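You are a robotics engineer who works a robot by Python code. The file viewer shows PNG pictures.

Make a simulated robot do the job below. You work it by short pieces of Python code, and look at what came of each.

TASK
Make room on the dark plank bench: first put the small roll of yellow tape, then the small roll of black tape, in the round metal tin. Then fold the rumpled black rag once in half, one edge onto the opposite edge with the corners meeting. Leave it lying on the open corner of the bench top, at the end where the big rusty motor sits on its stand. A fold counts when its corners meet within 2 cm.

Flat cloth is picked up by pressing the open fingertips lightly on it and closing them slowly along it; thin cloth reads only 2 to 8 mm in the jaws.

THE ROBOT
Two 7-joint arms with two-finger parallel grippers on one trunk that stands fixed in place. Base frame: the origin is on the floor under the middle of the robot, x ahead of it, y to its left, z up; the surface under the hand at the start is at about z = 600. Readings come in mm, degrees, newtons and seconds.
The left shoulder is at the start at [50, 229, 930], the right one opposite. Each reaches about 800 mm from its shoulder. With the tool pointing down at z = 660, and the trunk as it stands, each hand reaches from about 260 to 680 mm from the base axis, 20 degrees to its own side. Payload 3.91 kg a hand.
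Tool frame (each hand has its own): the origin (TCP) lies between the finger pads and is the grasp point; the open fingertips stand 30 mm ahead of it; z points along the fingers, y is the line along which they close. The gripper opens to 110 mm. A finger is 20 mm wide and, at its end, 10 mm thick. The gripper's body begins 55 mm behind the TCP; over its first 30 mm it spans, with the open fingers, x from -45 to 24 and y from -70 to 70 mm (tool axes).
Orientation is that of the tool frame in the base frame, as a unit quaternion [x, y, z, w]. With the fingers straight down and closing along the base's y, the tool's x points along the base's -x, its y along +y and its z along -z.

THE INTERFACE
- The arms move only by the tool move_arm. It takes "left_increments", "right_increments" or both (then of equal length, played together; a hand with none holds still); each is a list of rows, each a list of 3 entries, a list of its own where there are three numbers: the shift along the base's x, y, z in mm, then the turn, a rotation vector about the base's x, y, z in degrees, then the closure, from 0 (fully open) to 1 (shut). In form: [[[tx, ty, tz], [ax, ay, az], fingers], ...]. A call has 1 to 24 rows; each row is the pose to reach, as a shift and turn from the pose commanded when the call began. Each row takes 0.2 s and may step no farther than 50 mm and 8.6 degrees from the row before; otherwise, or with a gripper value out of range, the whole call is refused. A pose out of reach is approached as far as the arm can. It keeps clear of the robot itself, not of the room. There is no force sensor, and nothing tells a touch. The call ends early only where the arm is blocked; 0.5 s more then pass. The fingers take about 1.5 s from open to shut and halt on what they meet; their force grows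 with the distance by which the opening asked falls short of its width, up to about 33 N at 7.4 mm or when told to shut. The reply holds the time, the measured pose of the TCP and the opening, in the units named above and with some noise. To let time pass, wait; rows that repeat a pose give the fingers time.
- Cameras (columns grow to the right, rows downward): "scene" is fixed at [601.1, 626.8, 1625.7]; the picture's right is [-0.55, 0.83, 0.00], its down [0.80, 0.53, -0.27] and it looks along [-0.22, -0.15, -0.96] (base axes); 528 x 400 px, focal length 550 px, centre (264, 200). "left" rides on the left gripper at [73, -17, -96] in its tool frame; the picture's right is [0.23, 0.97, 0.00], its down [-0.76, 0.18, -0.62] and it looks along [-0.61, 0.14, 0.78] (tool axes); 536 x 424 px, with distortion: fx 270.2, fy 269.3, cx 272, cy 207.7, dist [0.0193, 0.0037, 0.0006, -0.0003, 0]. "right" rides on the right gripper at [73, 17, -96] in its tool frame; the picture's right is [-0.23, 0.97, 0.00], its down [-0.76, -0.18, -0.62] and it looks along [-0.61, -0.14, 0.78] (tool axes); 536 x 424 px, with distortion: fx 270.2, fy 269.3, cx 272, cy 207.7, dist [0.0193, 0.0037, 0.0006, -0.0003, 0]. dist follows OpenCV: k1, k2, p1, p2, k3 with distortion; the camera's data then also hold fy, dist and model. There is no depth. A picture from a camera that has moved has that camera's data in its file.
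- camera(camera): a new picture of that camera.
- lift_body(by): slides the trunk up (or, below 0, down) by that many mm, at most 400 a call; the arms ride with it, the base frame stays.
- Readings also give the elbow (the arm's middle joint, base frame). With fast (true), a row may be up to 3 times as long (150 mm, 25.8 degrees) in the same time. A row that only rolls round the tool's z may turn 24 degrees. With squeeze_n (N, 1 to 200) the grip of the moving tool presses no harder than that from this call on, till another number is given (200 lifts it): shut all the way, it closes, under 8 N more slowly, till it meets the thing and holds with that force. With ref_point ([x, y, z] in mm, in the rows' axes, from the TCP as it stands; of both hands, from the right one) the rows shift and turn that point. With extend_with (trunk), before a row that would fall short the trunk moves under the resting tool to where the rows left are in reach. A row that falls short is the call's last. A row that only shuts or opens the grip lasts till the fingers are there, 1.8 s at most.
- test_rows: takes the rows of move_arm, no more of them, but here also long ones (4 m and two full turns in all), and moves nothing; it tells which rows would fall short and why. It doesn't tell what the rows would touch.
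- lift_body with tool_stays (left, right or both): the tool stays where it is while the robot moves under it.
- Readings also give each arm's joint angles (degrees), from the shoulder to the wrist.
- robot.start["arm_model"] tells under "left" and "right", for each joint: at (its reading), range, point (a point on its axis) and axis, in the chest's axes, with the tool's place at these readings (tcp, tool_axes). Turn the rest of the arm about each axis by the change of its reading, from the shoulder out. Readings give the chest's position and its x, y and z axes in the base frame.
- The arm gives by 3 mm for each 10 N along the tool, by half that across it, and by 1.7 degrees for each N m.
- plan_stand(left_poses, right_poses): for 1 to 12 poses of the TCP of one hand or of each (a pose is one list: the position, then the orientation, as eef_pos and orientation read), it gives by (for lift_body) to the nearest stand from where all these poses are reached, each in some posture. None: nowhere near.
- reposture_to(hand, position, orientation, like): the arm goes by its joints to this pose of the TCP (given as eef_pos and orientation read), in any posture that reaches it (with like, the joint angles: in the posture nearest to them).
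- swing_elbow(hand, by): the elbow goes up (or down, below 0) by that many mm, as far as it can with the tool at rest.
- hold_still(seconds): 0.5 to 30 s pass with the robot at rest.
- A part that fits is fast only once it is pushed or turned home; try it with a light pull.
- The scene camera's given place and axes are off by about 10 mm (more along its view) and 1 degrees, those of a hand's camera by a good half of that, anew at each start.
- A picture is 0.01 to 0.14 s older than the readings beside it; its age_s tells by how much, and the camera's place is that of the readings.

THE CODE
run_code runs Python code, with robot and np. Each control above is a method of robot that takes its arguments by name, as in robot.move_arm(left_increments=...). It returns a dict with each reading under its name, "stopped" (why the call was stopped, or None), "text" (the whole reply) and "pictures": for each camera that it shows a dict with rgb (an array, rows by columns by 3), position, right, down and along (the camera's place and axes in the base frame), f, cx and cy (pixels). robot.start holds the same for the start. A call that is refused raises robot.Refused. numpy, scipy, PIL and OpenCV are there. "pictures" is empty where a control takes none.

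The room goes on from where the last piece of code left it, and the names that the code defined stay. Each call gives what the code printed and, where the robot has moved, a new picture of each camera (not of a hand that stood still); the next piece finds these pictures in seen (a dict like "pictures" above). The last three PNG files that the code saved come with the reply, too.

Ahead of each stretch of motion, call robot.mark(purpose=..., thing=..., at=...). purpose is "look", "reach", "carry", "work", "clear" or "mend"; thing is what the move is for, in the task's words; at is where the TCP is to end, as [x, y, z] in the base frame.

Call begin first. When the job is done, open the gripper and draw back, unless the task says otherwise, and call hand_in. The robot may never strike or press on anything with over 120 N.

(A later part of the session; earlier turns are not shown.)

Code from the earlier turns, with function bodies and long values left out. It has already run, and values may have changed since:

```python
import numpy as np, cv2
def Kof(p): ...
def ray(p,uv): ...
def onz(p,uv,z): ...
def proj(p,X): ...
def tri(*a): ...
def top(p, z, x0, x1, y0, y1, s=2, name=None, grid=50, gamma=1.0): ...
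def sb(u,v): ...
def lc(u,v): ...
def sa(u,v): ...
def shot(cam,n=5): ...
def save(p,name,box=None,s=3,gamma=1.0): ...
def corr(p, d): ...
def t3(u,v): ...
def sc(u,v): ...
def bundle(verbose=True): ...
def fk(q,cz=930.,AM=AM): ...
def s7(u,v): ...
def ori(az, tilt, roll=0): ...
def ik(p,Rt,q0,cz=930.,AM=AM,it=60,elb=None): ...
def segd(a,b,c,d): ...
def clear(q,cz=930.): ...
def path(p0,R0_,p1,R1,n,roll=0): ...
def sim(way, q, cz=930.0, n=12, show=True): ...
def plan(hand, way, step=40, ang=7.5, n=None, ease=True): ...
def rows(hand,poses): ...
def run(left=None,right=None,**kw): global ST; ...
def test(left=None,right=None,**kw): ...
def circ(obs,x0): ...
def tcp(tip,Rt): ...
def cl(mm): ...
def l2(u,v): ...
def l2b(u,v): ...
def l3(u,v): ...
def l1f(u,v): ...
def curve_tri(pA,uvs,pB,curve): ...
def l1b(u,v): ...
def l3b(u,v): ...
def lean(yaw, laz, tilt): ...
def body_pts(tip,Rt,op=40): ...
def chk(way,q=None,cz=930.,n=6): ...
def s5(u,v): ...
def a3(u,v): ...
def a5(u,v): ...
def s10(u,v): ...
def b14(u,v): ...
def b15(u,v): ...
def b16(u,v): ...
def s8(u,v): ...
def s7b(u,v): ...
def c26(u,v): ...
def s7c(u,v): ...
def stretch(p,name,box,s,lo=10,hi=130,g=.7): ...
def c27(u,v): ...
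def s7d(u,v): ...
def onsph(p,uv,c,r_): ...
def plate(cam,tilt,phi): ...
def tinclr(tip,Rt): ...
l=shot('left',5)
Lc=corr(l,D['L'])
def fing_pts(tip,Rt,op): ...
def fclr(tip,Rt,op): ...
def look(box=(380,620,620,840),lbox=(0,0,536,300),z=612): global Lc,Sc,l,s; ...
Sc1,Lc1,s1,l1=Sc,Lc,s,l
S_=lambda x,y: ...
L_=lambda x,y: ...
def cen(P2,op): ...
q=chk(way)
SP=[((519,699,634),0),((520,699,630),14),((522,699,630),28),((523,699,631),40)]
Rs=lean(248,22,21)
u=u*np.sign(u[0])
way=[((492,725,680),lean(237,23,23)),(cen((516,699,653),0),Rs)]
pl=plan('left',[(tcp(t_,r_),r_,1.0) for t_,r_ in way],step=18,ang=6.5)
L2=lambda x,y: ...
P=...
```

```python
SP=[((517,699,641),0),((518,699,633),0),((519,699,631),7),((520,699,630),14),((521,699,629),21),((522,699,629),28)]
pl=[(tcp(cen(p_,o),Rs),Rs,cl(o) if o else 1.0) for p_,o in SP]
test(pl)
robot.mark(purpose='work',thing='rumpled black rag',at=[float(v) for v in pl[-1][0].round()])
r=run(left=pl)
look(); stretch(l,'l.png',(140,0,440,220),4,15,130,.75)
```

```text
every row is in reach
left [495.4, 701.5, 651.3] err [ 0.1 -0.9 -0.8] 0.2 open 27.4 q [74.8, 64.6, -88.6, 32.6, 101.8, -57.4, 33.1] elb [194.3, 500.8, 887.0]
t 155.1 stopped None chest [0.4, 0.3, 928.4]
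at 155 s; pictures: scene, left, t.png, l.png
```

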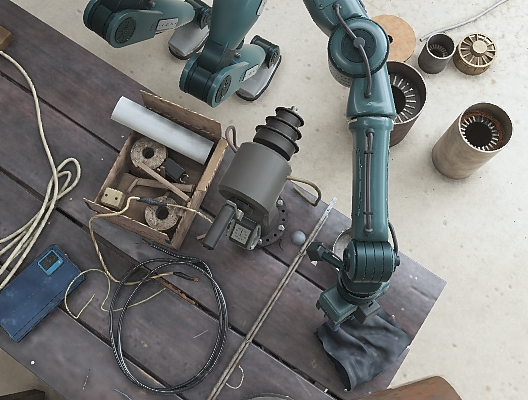

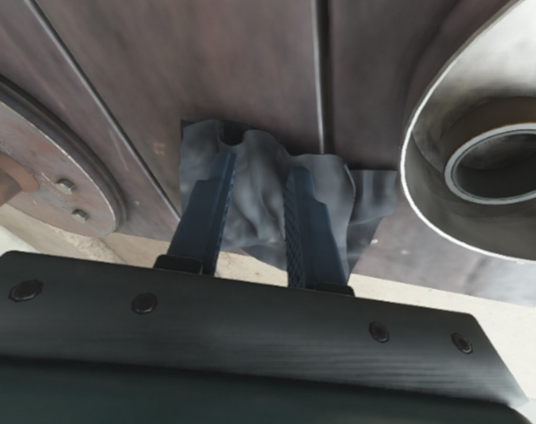

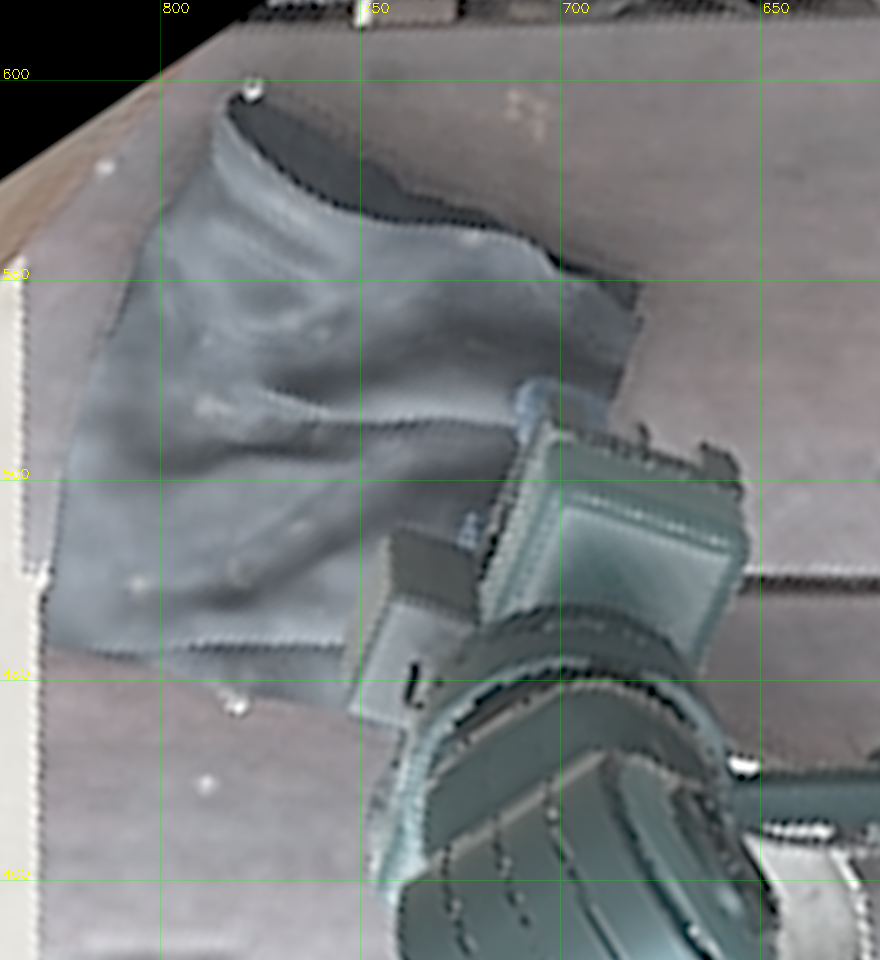

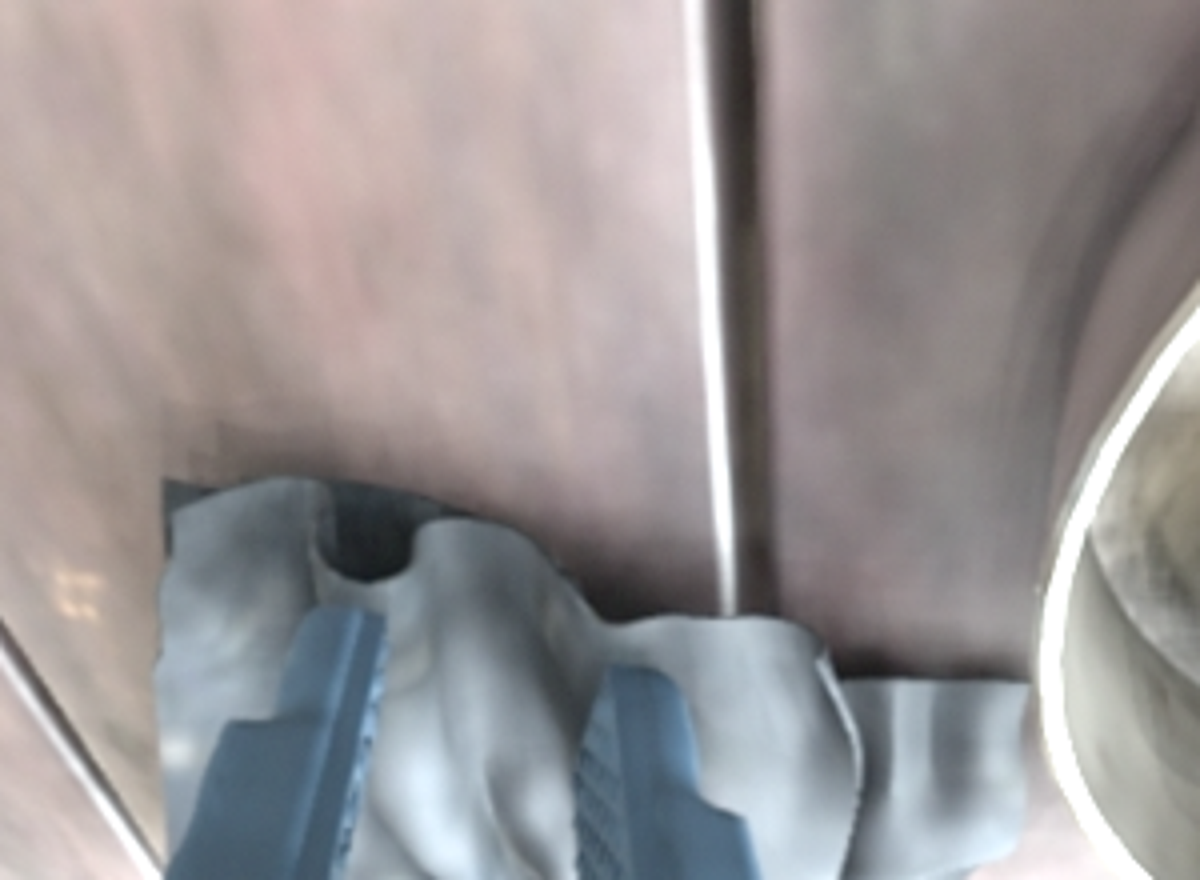

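```python
for k,uu,zs in [('c2',(1030,685),(605,612)),('Br',(818,657),(620,628,636)),('Br2',(790,620),(615,622,630)),('Br3',(860,760),(620,628)),('nearridge',(610,628),(615,622)),('c1',(165,480),(612,619)),('Bl',(172,515),(627,)),('Aridge',(880,682),(612,620))]:
    print(k,[onz(Lc,L2(*uu),z).round() for z in zs])
print(Lc['position'].round())
stretch(l,'l.png',(270,130,420,240),8,15,130,.75)
```

```text
c2 [array([436., 717., 605.]), array([437., 711., 612.])]
Br [array([461., 702., 620.]), array([460., 695., 628.]), array([459., 689., 636.])]
Br2 [array([465., 700., 615.]), array([464., 695., 622.]), array([463., 689., 630.])]
Br3 [array([456., 718., 620.]), array([455., 711., 628.])]
nearridge [array([489., 703., 615.]), array([487., 697., 622.])]
c1 [array([553., 682., 612.]), array([547., 678., 619.])]
Bl [array([541., 679., 627.])]
Aridge [array([455., 712., 612.]), array([454., 705., 620.])]
[447. 616. 727.]
at 155 s; pictures: l.png
```

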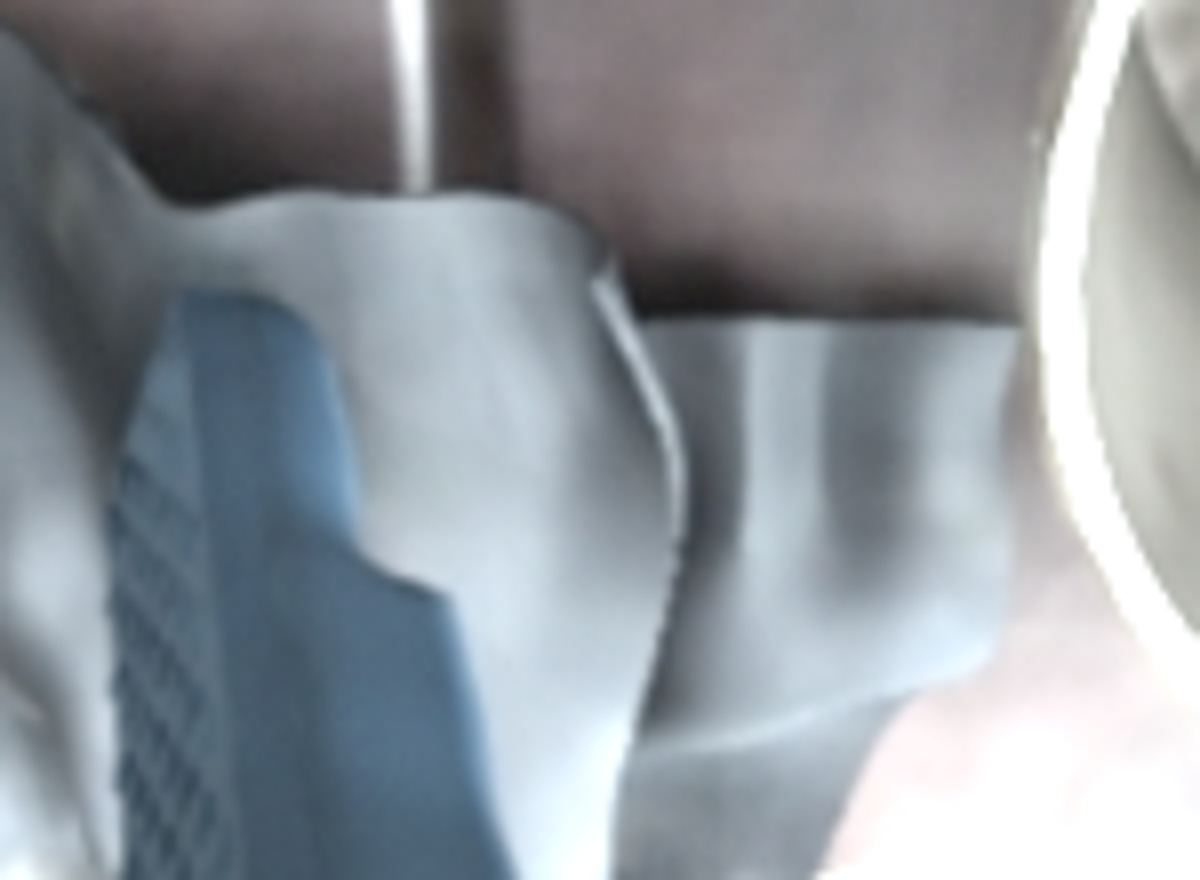

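```python
def uax(Rt):
    v=Rt.apply([0,1,0]); return v*np.sign(v[0])
def c_from1(P1,Rt,op): return np.array(P1,float)+uax(Rt)*(op/2+5)
Rs2=lean(248,15,26)
SP=[((488,713,614),Rs,32),((488,713,610.5),Rs,38),((488,713,609.5),Rs,44),((494,711,609.5),lean(248,20,22),44),((502,708.5,609.5),lean(248,18,23.6),44),((510,706,609.5),lean(248,16,25.2),44),((514,705,609.5),Rs2,44)]
chk([(c_from1(*a),a[1]) for a in SP],n=2)
for P1,Rt,o in SP:
    G=fing_pts(c_from1(P1,Rt,o),Rt,o); print(G[:,2].min().round(1),(np.array(P1)+uax(Rt)*(o+10)).round(),tinclr(c_from1(P1,Rt,o),Rt),fclr(c_from1(P1,Rt,o),Rt,o))
G=fing_pts((477,797,608.8),plate(203,32,12),0); print('earlier drag',G[:,2].min())
```

```text
[507. 705. 619.] q [ 74.  64. -89.  32. 102. -57.  33.] e 0.0 elb [199. 499. 888.] wr [433. 675. 825.] clr [112, 68, 130] body 56 lowz 676.0
[509. 704. 617.] q [ 74.  63. -88.  31. 102. -57.  33.] e 0.0 elb [202. 496. 886.] wr [436. 674. 822.] clr [108, 64, 130] body 55 lowz 673.0
[512. 702. 616.] q [ 74.  62. -88.  30. 102. -57.  32.] e 0.0 elb [206. 494. 886.] wr [439. 673. 822.] clr [104, 61, 130] body 55 lowz 673.0
[518. 700. 617.] q [ 74.  62. -88.  29. 103. -56.  32.] e 0.0 elb [207. 493. 884.] wr [440. 672. 821.] clr [102, 59, 130] body 54 lowz 671.0
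[525. 698. 618.] q [ 73.  62. -87.  29. 104. -55.  31.] e 0.0 elb [208. 492. 883.] wr [442. 671. 819.] clr [101, 57, 129] body 53 lowz 669.0
[533. 695. 619.] q [ 73.  61. -86.  29. 105. -53.  31.] e 0.0 elb [210. 491. 882.] wr [443. 669. 818.] clr [99, 55, 129] body 53 lowz 667.0
[537. 694. 619.] q [ 72.  61. -86.  28. 106. -53.  30.] e 0.0 elb [211. 490. 881.] wr [444. 669. 817.] clr [97, 54, 129] body 53 lowz 666.0
610.2 [525. 697. 625.] (37, 675) 22
606.7 [530. 694. 623.] (34, 673) 20
605.7 [536. 692. 623.] (34, 672) 20
605.6 [541. 690. 625.] (32, 671) 23
605.4 [549. 687. 626.] (28, 669) 28
605.2 [556. 685. 628.] (24, 666) 32
605.1 [560. 684. 628.] (22, 665) 34
earlier drag 601.537490522899
at 155 s; pictures: none, as the robot has not moved
```

```python
SP=[((488,713,614),Rs,32),((488,713,610),Rs,38),((488,713,608),Rs,44),((493,711.5,608),lean(248,20,22.2),44),((501,709,608),lean(248,17.5,24),44),((509,706.5,608),lean(248,15,26),44),((513,705.5,608),lean(248,14,27),44)]
chk([(c_from1(*a),a[1]) for a in SP[-1:]],n=4)
pl=[(tcp(c_from1(*a),a[1]),a[1],cl(a[2])) for a in SP]
test(pl)
robot.mark(purpose='work',thing='rumpled black rag',at=[float(v) for v in pl[-1][0].round()])
r=run(left=pl)
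look(box=(400,640,620,840)); stretch(l,'l.png',(140,40,440,260),4,15,130,.75)
```

```text
[536. 695. 618.] q [ 72.  62. -85.  30. 107. -52.  30.] e 0.0 elb [205. 493. 880.] wr [439. 671. 814.] clr [103, 58, 128] body 53 lowz 663.0
every row is in reach
left [521.3, 691.2, 643.4] err [-1.2 -0.3 -1.2] 0.2 open 44.6 q [71.2, 62.5, -84.3, 30.8, 105.9, -51.5, 30.4] elb [204.6, 494.4, 879.3]
t 157.2 stopped None chest [0.4, 0.3, 928.4]
at 157 s; pictures: scene, left, t.png, l.png
```

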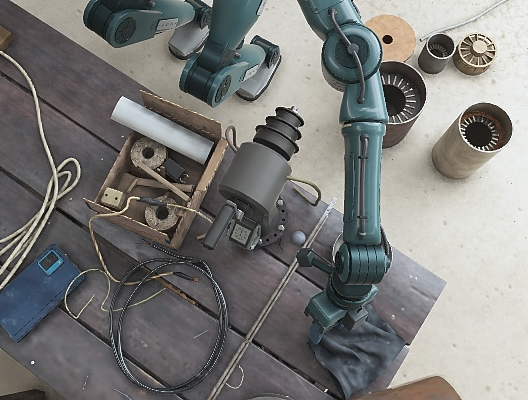

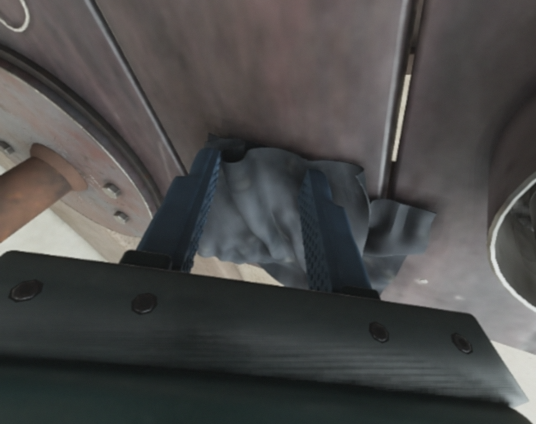

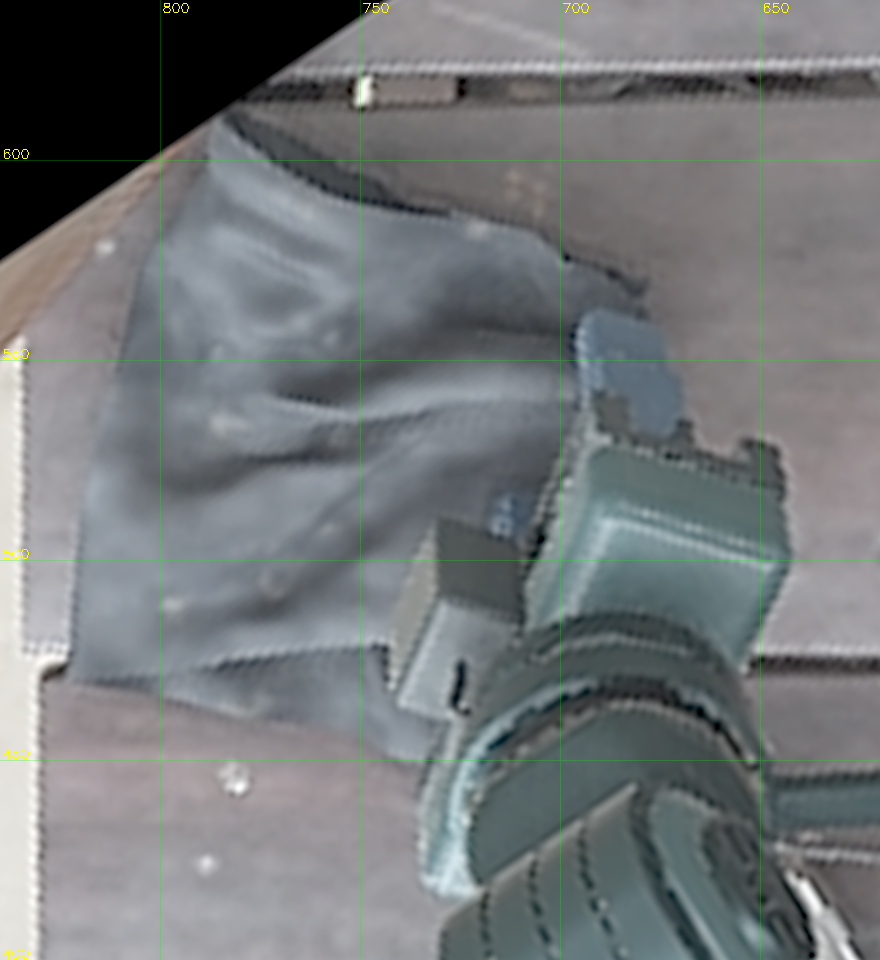

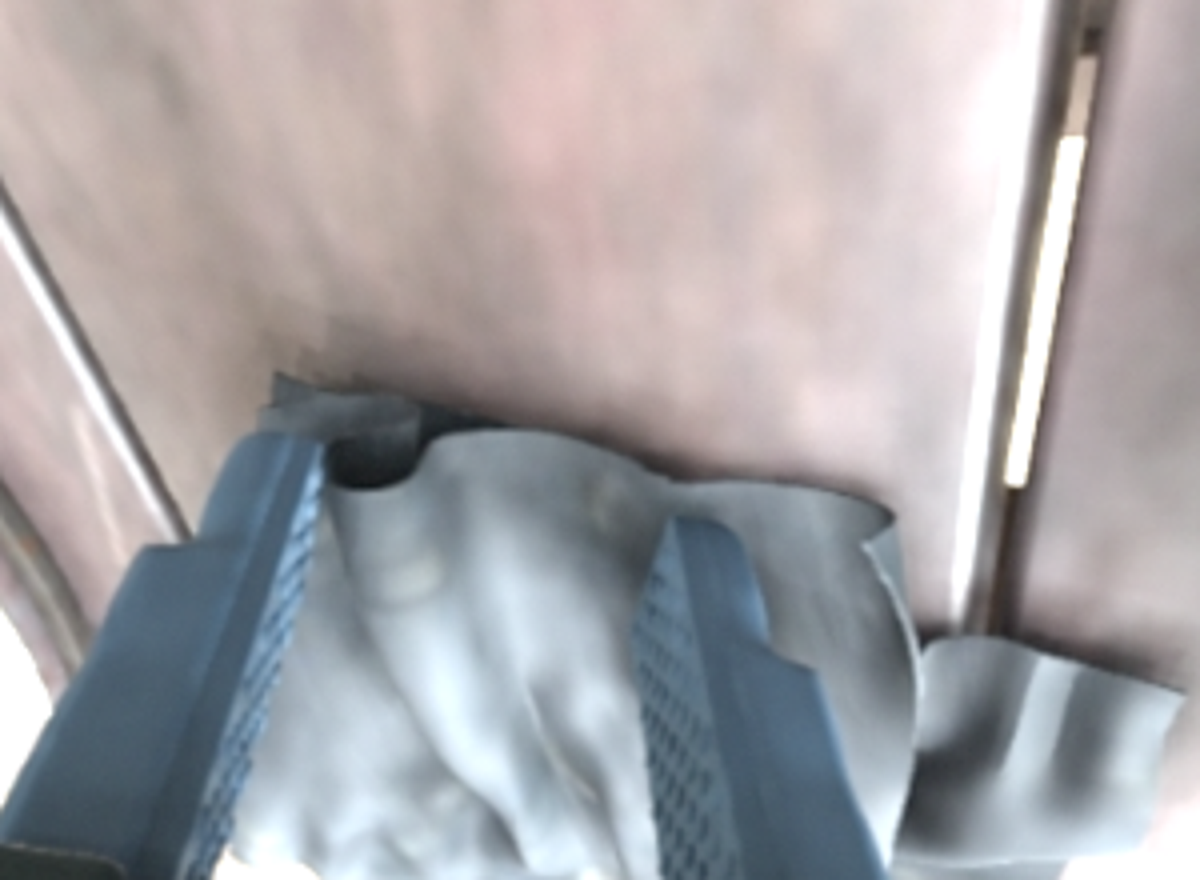

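```python
L2=lambda x,y:(140+x/4-.5,40+y/4-.5)
for k,uu,zs in [('c2',(1187,695),(605,612)),('Br',(865,545),(612,620,628)),('Br2',(893,515),(607,612,620)),('Br3',(918,660),(615,620,628)),('c1',(275,372),(612,619)),('Bl',(262,412),(620,627)),('Aridge',(980,637),(606,612,620)),('midridge',(375,488),(620,627))]:
    print(k,[onz(Lc,L2(*uu),z).round() for z in zs])
print(Lc['position'].round())
stretch(l,'l.png',(300,130,450,280),7,15,130,.75)
```

```text
c2 [array([448., 719., 605.]), array([449., 712., 612.])]
Br [array([486., 696., 612.]), array([484., 689., 620.]), array([482., 682., 628.])]
Br2 [array([483., 695., 607.]), array([483., 691., 612.]), array([481., 684., 620.])]
Br3 [array([478., 711., 615.]), array([477., 705., 620.]), array([476., 697., 628.])]
c1 [array([568., 679., 612.]), array([561., 674., 619.])]
Bl [array([565., 680., 620.]), array([557., 675., 627.])]
Aridge [array([472., 714., 606.]), array([471., 708., 612.]), array([471., 700., 620.])]
midridge [array([550., 690., 620.]), array([543., 684., 627.])]
[464. 609. 715.]
at 157 s; pictures: l.png
```

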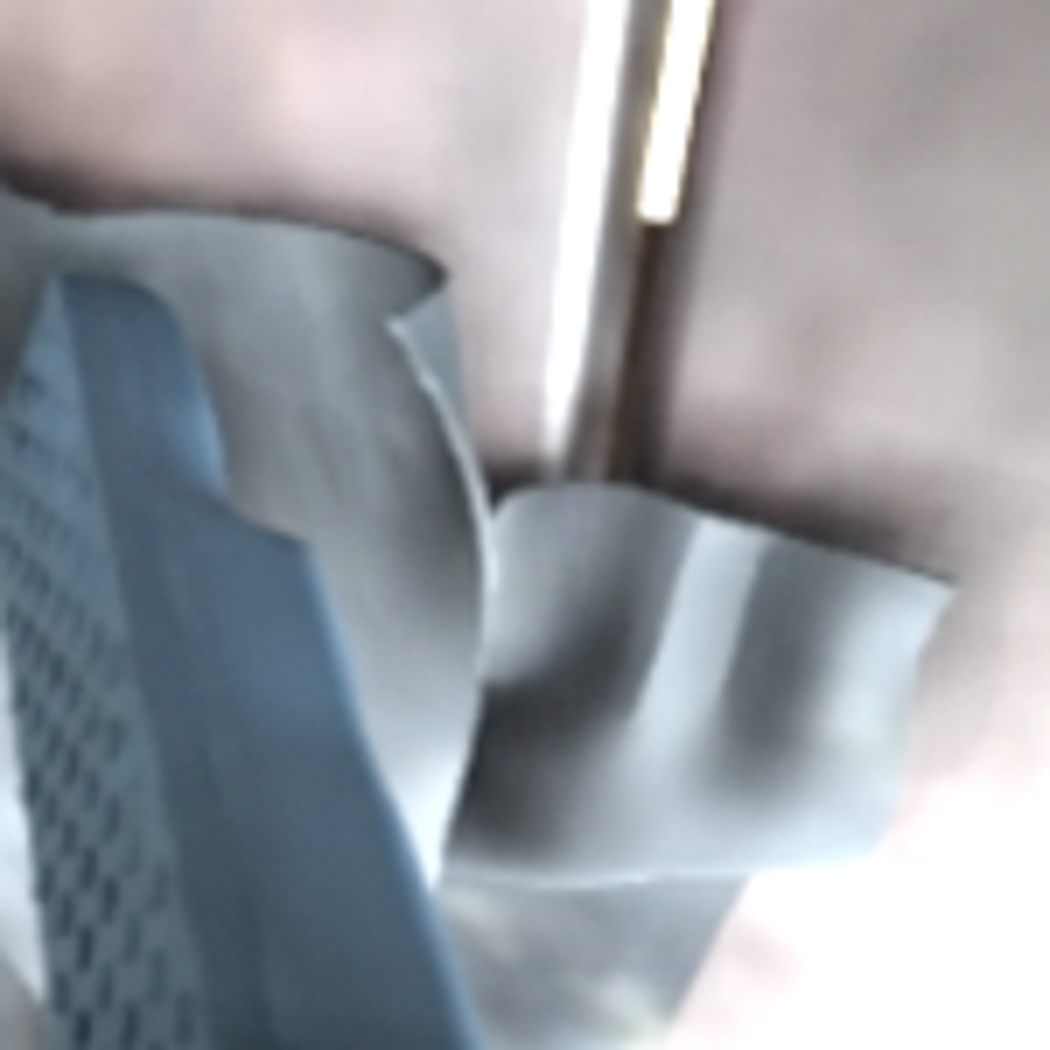

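```python
Rq=lean(232,43,14)
print(uax(Rq).round(2))
c0=c_from1(*SP[-1]); R0=SP[-1][1]
way=[(c0+[-6,0,22],R0),((500,702,650),lean(241,26,19)),((476,707,640),Rq)]
chk(way+[((476,707,608),Rq)]); print([(tinclr(*w_),fclr(*w_,44)) for w_ in way+[((476,707,608),Rq)]])
pl=plan('left',[(tcp(t_,r_),r_,None) for t_,r_ in way],step=16,ang=5); print(len(pl)); test(pl)
```

```text
[ 0.78 -0.62  0.04]
[530. 695. 640.] q [ 74.  66. -85.  36. 103. -53.  34.] e 0.0 elb [189. 504. 892.] wr [433. 671. 836.] clr [124, 71, 126] body 51 lowz 685.0
[500 702 650] q [ 79.  67. -89.  37.  96. -62.  31.] e 0.0 elb [188. 506. 903.] wr [436. 671. 858.] clr [128, 75, 128] body 51 lowz 712.0
[476 707 640] q [ 79.  66. -91.  36.  93. -66.  23.] e 0.0 elb [192. 504. 903.] wr [437. 671. 853.] clr [124, 73, 128] body 45 lowz 714.0
[476 707 608] q [ 75.  63. -91.  32.  96. -63.  21.] e 0.0 elb [201. 497. 888.] wr [437. 671. 821.] clr [110, 63, 127] body 48 lowz 682.0
[((43, 684), 39), ((71, 711), 32), ((72, 714), 17), ((41, 682), 5)]
8
every row is in reach
at 157 s; pictures: scene
```

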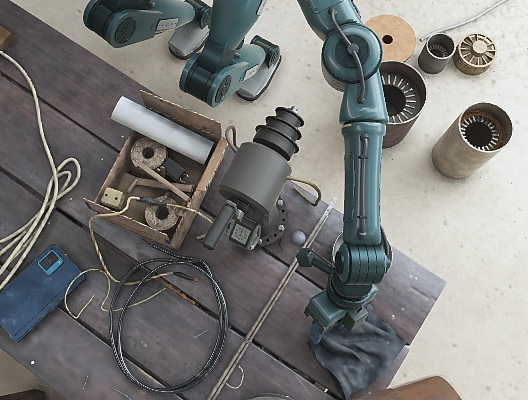

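```python
robot.mark(purpose='reach',thing='rumpled black rag',at=[float(v) for v in pl[-1][0].round()])
Lprev=Lc
r=run(left=pl)
look(box=(400,640,620,840)); stretch(l,'l.png',(60,20,400,260),3,15,130,.75)
```

```text
left [471.1, 702.0, 669.2] err [ 0.4 -0.1  0.1] 0.4 open 44.6 q [78.5, 66.4, -89.2, 37.0, 91.5, -66.7, 22.9] elb [188.9, 507.3, 899.8]
t 159.2 stopped None chest [0.3, 0.3, 928.4]
at 159 s; pictures: scene, left, t.png, l.png
```

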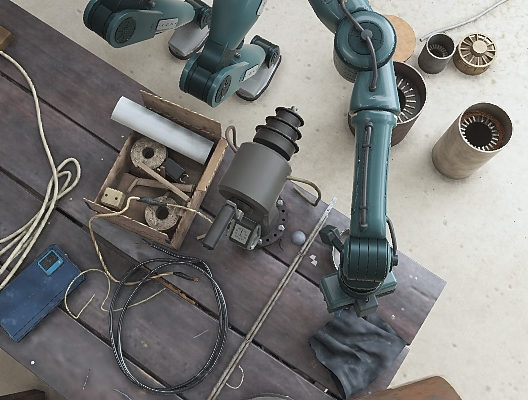

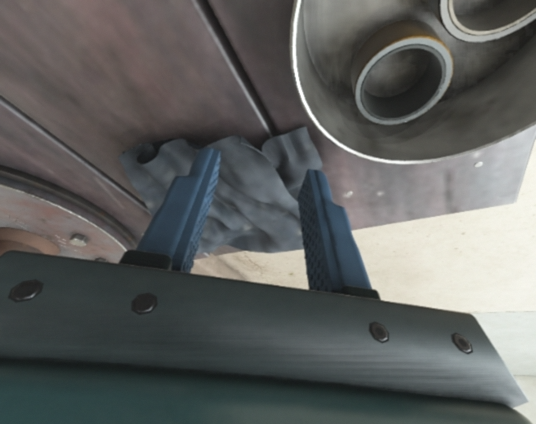

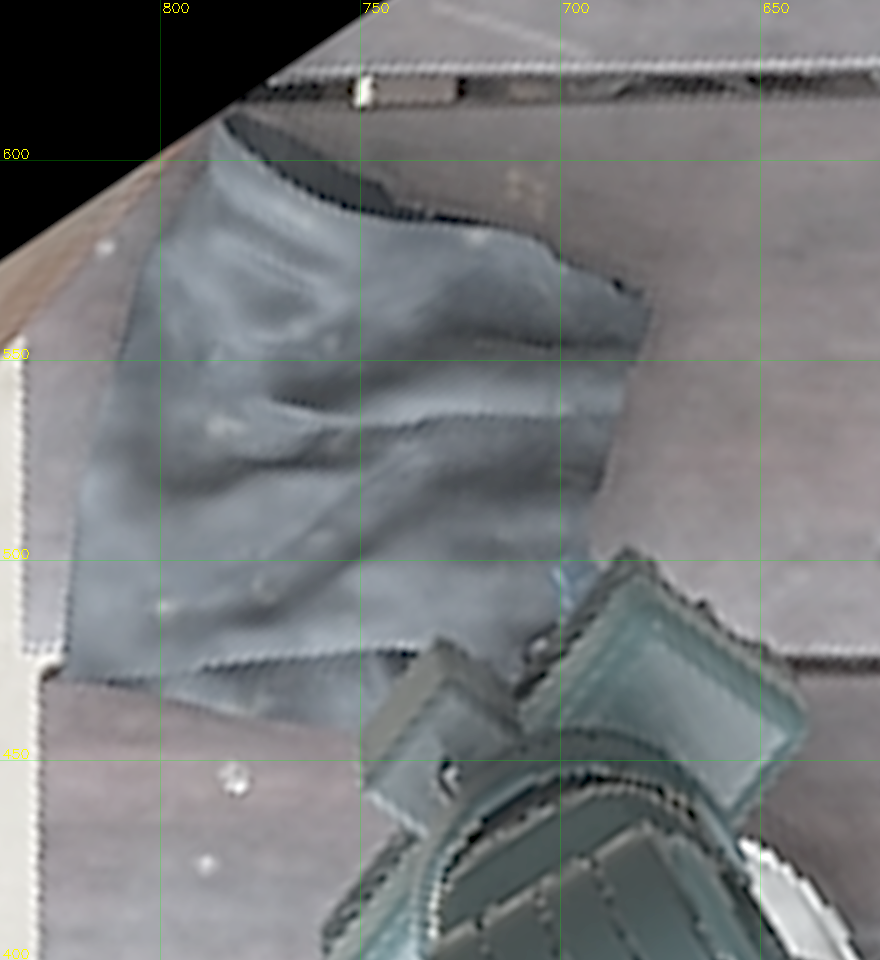

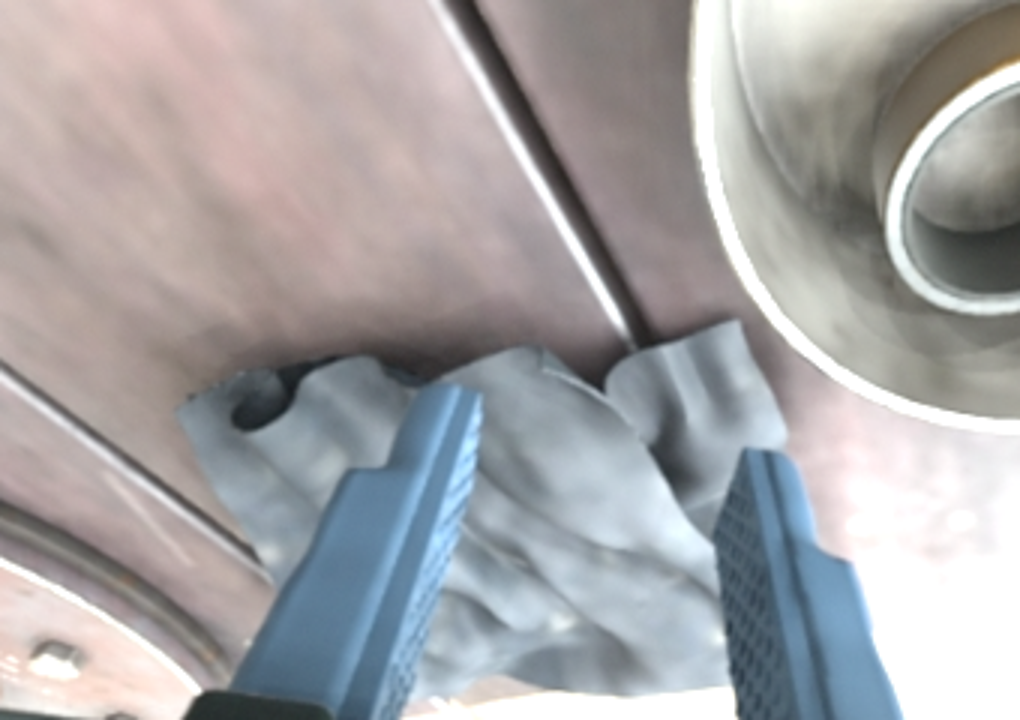

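```python
L3=lambda x,y:(60+x/3-.5,20+y/3-.5)
for k,uu,u0,zs in [('c2',(738,320),(1187,695),(605,612)),('Br',(540,370),(865,545),(612,620,628)),('Br2',(543,348),(893,515),(607,612,620)),('Aridge',(612,370),(930,645),(606,612,620)),('hump',(787,440),(1140,848),(606,612,620))]:
    print(k,[onz(Lc,L3(*uu),z).round() for z in zs], tri((Lc,L3(*uu)),(Lprev,L2(*u0))))
rim=np.array([onz(Lc,L3(*uu),643)[:2] for uu in [(697,20),(695,100),(712,190),(745,275),(800,342),(870,392),(940,420),(1010,430)]])
print(rim.round()); print(np.linalg.norm(rim-[387,677],axis=1).round(1))
im=top(Lc,610,420,580,660,780,6,'t2.png',grid=20,gamma=.6)
```

```text
c2 [array([452., 713., 605.]), array([451., 709., 612.])] (array([449.4, 705.5, 617.6]), [0.5, 0.5])
Br [array([493., 705., 612.]), array([488., 700., 620.]), array([484., 695., 628.])] (array([487. , 697.3, 616.3]), [4.4, 4.4])
Br2 [array([492., 703., 607.]), array([489., 700., 612.]), array([485., 695., 620.])] (array([484.2, 693.3, 615.4]), [4.5, 4.5])
Aridge [array([482., 714., 606.]), array([479., 710., 612.]), array([475., 705., 620.])] (array([476.9, 707.7, 615.3]), [0.3, 0.3])
hump [array([453., 747., 606.]), array([451., 742., 612.]), array([449., 735., 620.])] (array([449.3, 735.7, 617.7]), [0.8, 0.8])
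[[433. 651.]
 [437. 658.]
 [439. 669.]
 [439. 682.]
 [435. 696.]
 [428. 709.]
 [419. 719.]
 [409. 725.]]
[53.3 53.1 52.4 52.3 51.8 52.  52.6 52.8]
at 159 s; pictures: t2.png
```

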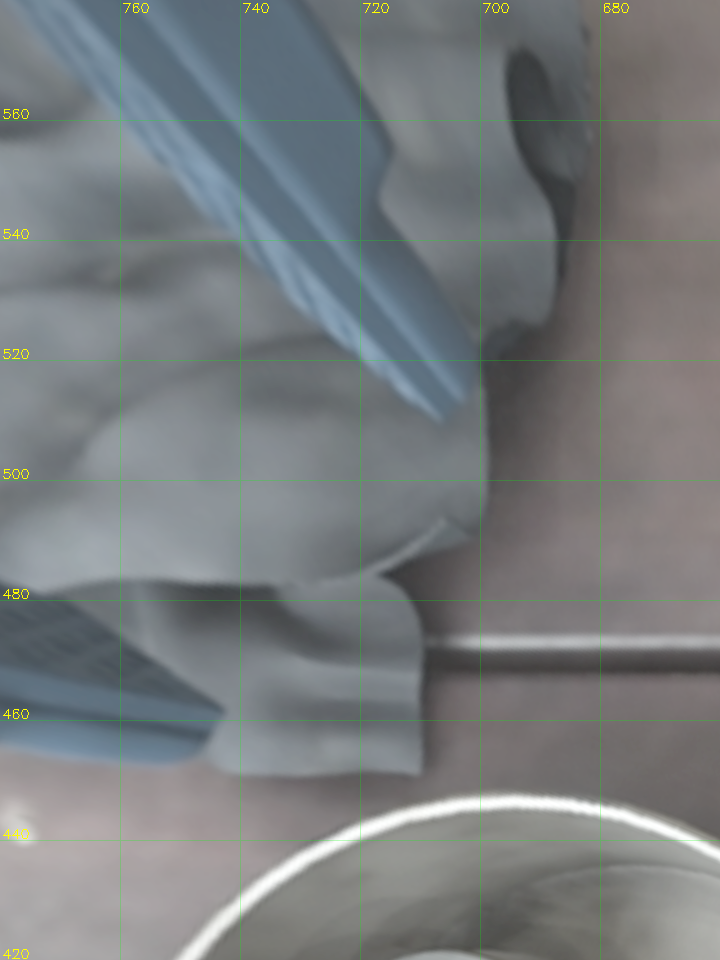

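```python
Rq=lean(250,38,14.5); print(uax(Rq).round(2))
P1=np.array([460.,718,606.3])
SP=[(P1+[2,0,24],lean(240,41,14),40),(P1+[1,0,13],lean(247,39,14.3),36),(P1+[0,0,4],Rq,36),(P1,Rq,36),(P1,Rq,30),(P1,Rq,24),(P1,Rq,18),(P1,Rq,12)]
chk([(c_from1(*a),a[1]) for a in SP],n=2)
for P,Rt,o in SP:
    G=fing_pts(c_from1(P,Rt,o),Rt,o); print(G[:,2].min().round(1),(np.array(P)+uax(Rt)*(o+10)).round(),tinclr(c_from1(P,Rt,o),Rt),fclr(c_from1(P,Rt,o),Rt,o))
```

```text
[ 0.93 -0.35  0.13]
[483. 705. 632.] q [ 77.  63. -89.  32.  93. -66.  29.] e 0.0 elb [203. 497. 896.] wr [443. 670. 846.] clr [110, 65, 130] body 51 lowz 704.0
[482. 709. 622.] q [ 76.  63. -88.  30.  95. -65.  34.] e 0.0 elb [205. 495. 891.] wr [440. 675. 835.] clr [106, 65, 132] body 57 lowz 691.0
[481. 710. 613.] q [ 74.  62. -88.  29.  96. -63.  36.] e 0.0 elb [207. 494. 887.] wr [438. 676. 826.] clr [103, 64, 132] body 58 lowz 682.0
[481. 710. 609.] q [ 74.  62. -88.  28.  96. -63.  36.] e 0.0 elb [208. 493. 885.] wr [438. 676. 822.] clr [101, 62, 132] body 58 lowz 678.0
[479. 711. 609.] q [ 73.  62. -88.  29.  96. -63.  36.] e 0.0 elb [205. 495. 885.] wr [435. 677. 822.] clr [105, 65, 132] body 59 lowz 677.0
[476. 712. 609.] q [ 73.  63. -88.  30.  96. -63.  36.] e 0.0 elb [201. 497. 885.] wr [432. 678. 822.] clr [109, 67, 132] body 58 lowz 677.0
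[473. 713. 608.] q [ 73.  64. -88.  31.  96. -63.  36.] e 0.0 elb [198. 498. 886.] wr [430. 679. 821.] clr [112, 70, 132] body 57 lowz 677.0
[470. 714. 608.] q [ 73.  64. -88.  31.  96. -62.  36.] e 0.0 elb [195. 500. 886.] wr [427. 680. 821.] clr [116, 73, 132] body 55 lowz 676.0
627.6 [505. 693. 634.] (65, 704) 16
616.5 [503. 700. 625.] (53, 691) 8
607.5 [503. 702. 616.] (44, 682) 4
603.5 [503. 702. 612.] (41, 678) 3
603.5 [497. 704. 612.] (40, 677) 3
603.5 [491. 706. 611.] (40, 677) 3
603.5 [486. 708. 610.] (39, 676) 3
603.5 [480. 710. 609.] (38, 676) 3
at 159 s; pictures: none, as the robot has not moved
```

```python
Rq=lean(242,40,14); print(uax(Rq).round(2))
P1=np.array([462.,724,606.0])
SP=[(P1+[-1,1,22],lean(237,41,14),40),(P1+[0,0,11],lean(241,40,14),36),(P1+[0,0,3],Rq,36),(P1,Rq,36),(P1+[2,-1.5,0],Rq,30),(P1+[4,-3,0],Rq,24),(P1+[6,-4.5,0],Rq,18),(P1+[8,-6,0],Rq,12)]
chk([(c_from1(*a),a[1]) for a in SP[3:4]],n=2)
for P,Rt,o in SP:
    G=fing_pts(c_from1(P,Rt,o),Rt,o); print(G[:,2].min().round(1),(np.array(P)+uax(Rt)*(o+10)).round(),tinclr(c_from1(P,Rt,o),Rt),fclr(c_from1(P,Rt,o),Rt,o))
pl=[(tcp(c_from1(*a),a[1]),a[1],cl(a[2])) for a in SP]
test(pl)
robot.mark(purpose='work',thing='rumpled black rag',at=[float(v) for v in pl[-1][0].round()])
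r=run(left=pl)
look(box=(400,640,620,840)); stretch(l,'l.png',(80,60,380,280),4,15,130,.75)
```

```text
[ 0.87 -0.48  0.09]
[482. 713. 608.] q [ 74.  59. -87.  23.  97. -64.  25.] e 0.0 elb [220. 484. 881.] wr [441. 679. 822.] clr [87, 56, 136] body 59 lowz 679.0
625.3 [503. 697. 631.] (61, 702) 17
614.3 [502. 701. 621.] (50, 690) 12
606.3 [502. 702. 613.] (43, 682) 10
603.3 [502. 702. 610.] (40, 679) 9
603.3 [499. 703. 610.] (39, 679) 9
603.3 [496. 705. 609.] (39, 678) 10
603.3 [492. 706. 609.] (39, 678) 11
603.3 [489. 708. 608.] (39, 678) 12
every row is in reach
left [473.8, 709.5, 636.3] err [-0.3  1.4  0.2] 0.2 open 10.5 q [73.3, 59.6, -86.2, 23.5, 95.7, -64.3, 25.1] elb [214.3, 485.1, 881.0]
t 162.2 stopped None chest [0.4, 0.3, 928.4]
at 162 s; pictures: scene, left, t.png, l.png
```

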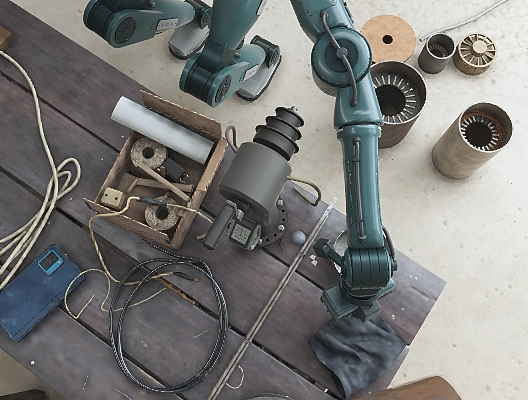

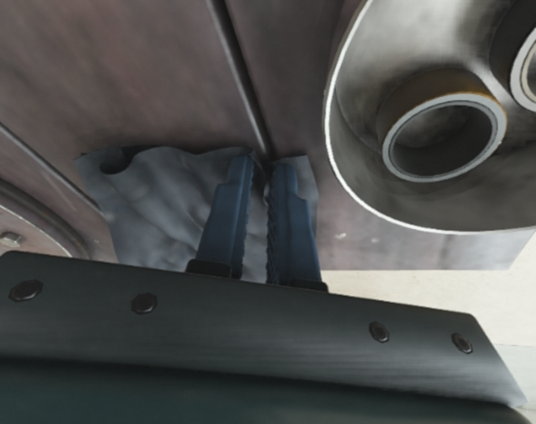

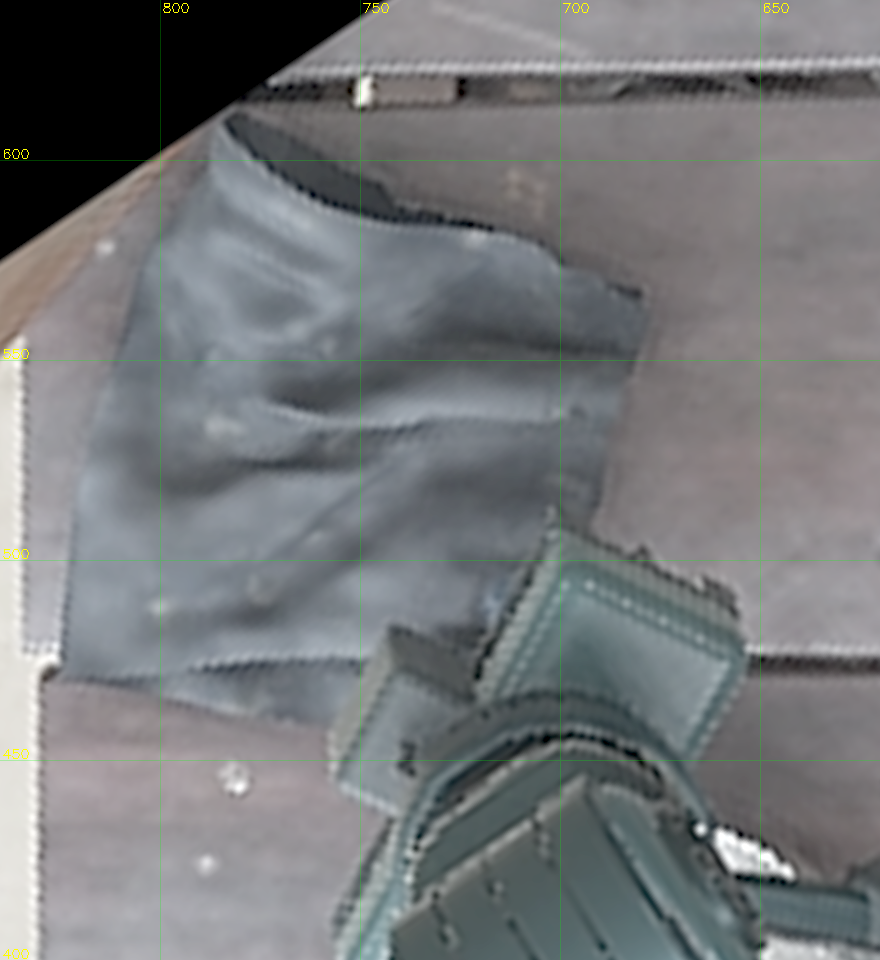

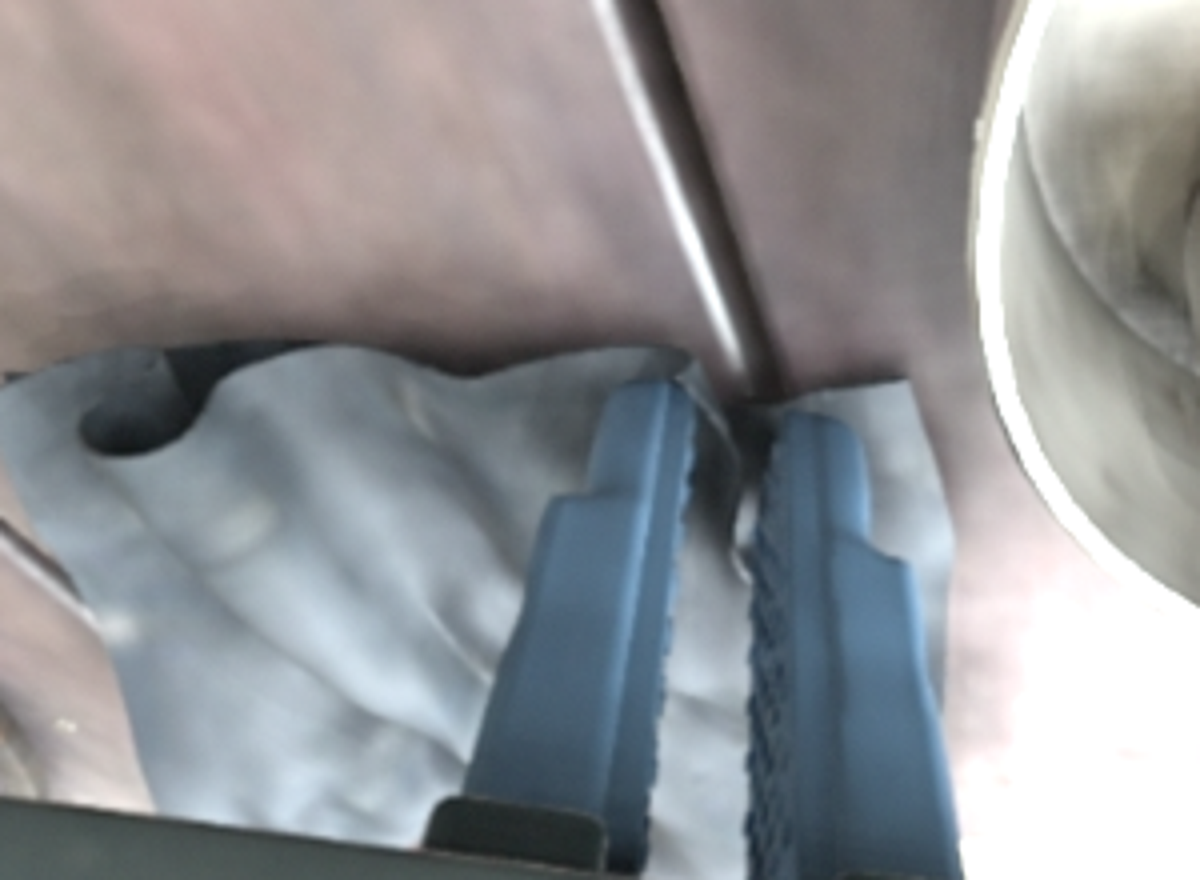

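```python
L4=lambda x,y:(80+x/4-.5,60+y/4-.5)
for k,uu,zs in [('c2',(908,380),(605,610,615)),('Br',(675,380),(612,616,620)),('Br2',(690,355),(607,612)),('Bedge',(738,460),(610,616,622)),('Aend',(750,405),(605,610)),('c1',(5,375),(612,619))]:
    print(k,[onz(Lc,L4(*uu),z).round() for z in zs])
stretch(l,'l.png',(210,130,330,220),10,15,130,.75)
```

```text
c2 [array([453., 708., 605.]), array([452., 704., 610.]), array([451., 700., 615.])]
Br [array([480., 698., 612.]), array([478., 695., 616.]), array([476., 692., 620.])]
Br2 [array([479., 698., 607.]), array([477., 694., 612.])]
Bedge [array([477., 713., 610.]), array([474., 708., 616.]), array([472., 703., 622.])]
Aend [array([474., 708., 605.]), array([472., 704., 610.])]
c1 [array([572., 681., 612.]), array([563., 677., 619.])]
at 162 s; pictures: l.png
```

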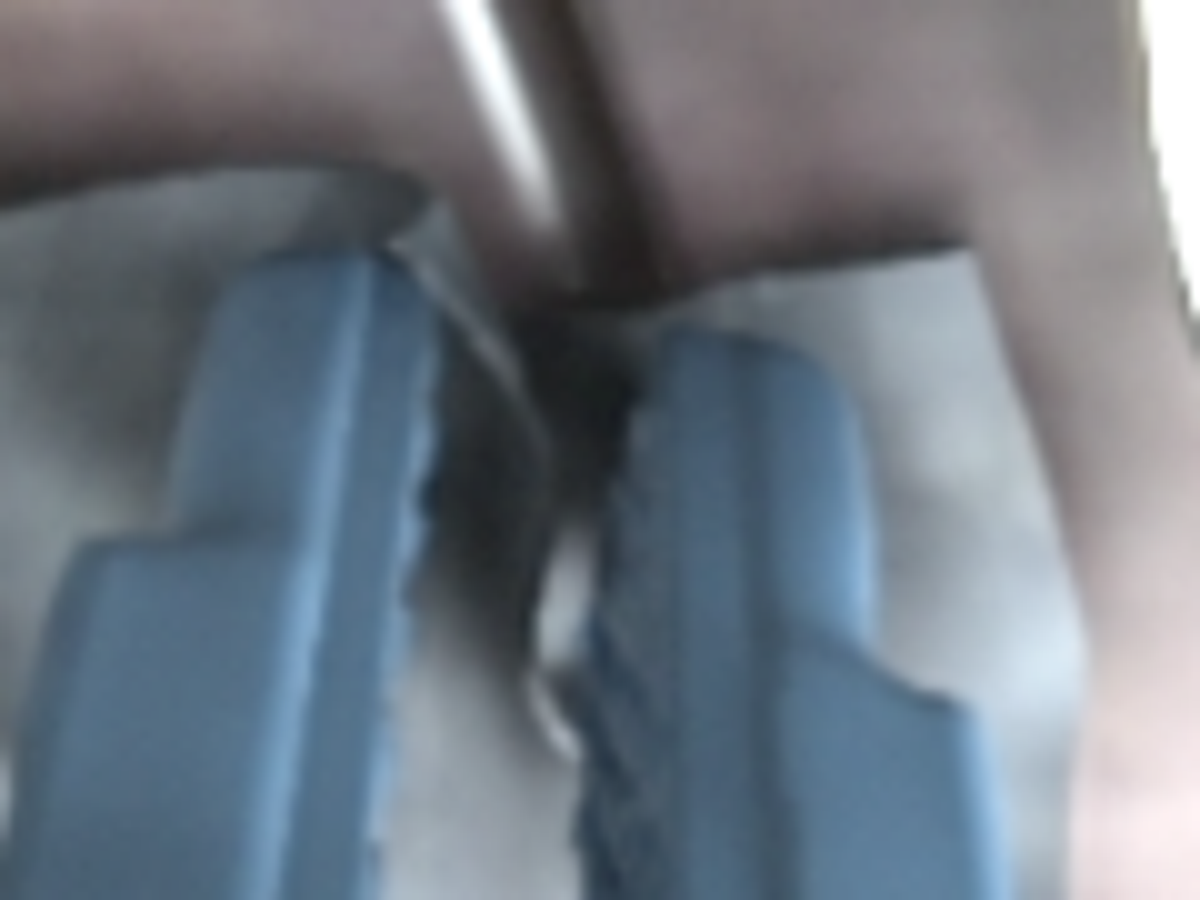

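```python
P1=SP[-1][0].copy()
SP=[(P1+[3,0,0],lean(242,38,14.5),12),(P1+[10,0,0],lean(242,35,16),12),(P1+[17,0,0],lean(242,32,17.5),12),(P1+[22,0,0],lean(242,30,18.5),12),(P1+[22,0,0],lean(242,30,18.5),12),(P1+[21,0,10],lean(243,30,18.5),12),(P1+[17,-2,22],lean(246,31,17.5),12)]
chk([(c_from1(*a),a[1]) for a in SP[3:4]],n=3)
for P,Rt,o in SP:
    G=fing_pts(c_from1(P,Rt,o),Rt,o); print(G[:,2].min().round(1),(np.array(P)+uax(Rt)*(o+10)).round(),tinclr(c_from1(P,Rt,o),Rt),fclr(c_from1(P,Rt,o),Rt,o))
pl=[(tcp(c_from1(*a),a[1]),a[1],cl(a[2])) for a in SP]
Rq=lean(248,32,16.5)
pl+=[(tcp((493,708,636),Rq),Rq,cl(26)),(tcp((489,705,636),Rq),Rq,cl(42))]
test(pl)
robot.mark(purpose='work',thing='rumpled black rag',at=[float(v) for v in pl[-1][0].round()])
r=run(left=pl)
look(box=(400,640,620,840)); stretch(l,'l.png',(80,40,380,260),4,15,130,.75)
```

```text
[501. 713. 608.] q [ 72.  59. -84.  23.  98. -60.  24.] e 0.0 elb [219. 484. 878.] wr [441. 678. 816.] clr [87, 55, 135] body 61 lowz 671.0
603.2 [492. 707. 608.] (38, 677) 14
602.9 [499. 707. 609.] (36, 675) 19
602.6 [506. 707. 609.] (32, 672) 23
602.5 [511. 707. 610.] (30, 671) 26
602.5 [511. 707. 610.] (30, 671) 26
612.5 [510. 708. 620.] (40, 680) 29
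624.7 [507. 707. 632.] (54, 693) 31
every row is in reach
left [482.1, 699.8, 664.0] err [ 0.3 -0.7 -0.8] 0.3 open 41.4 q [78.4, 65.5, -91.0, 35.3, 96.1, -63.1, 37.3] elb [195.3, 501.9, 900.2]
t 164.4 stopped None chest [0.4, 0.3, 928.7]
at 164 s; pictures: scene, left, t.png, l.png
```

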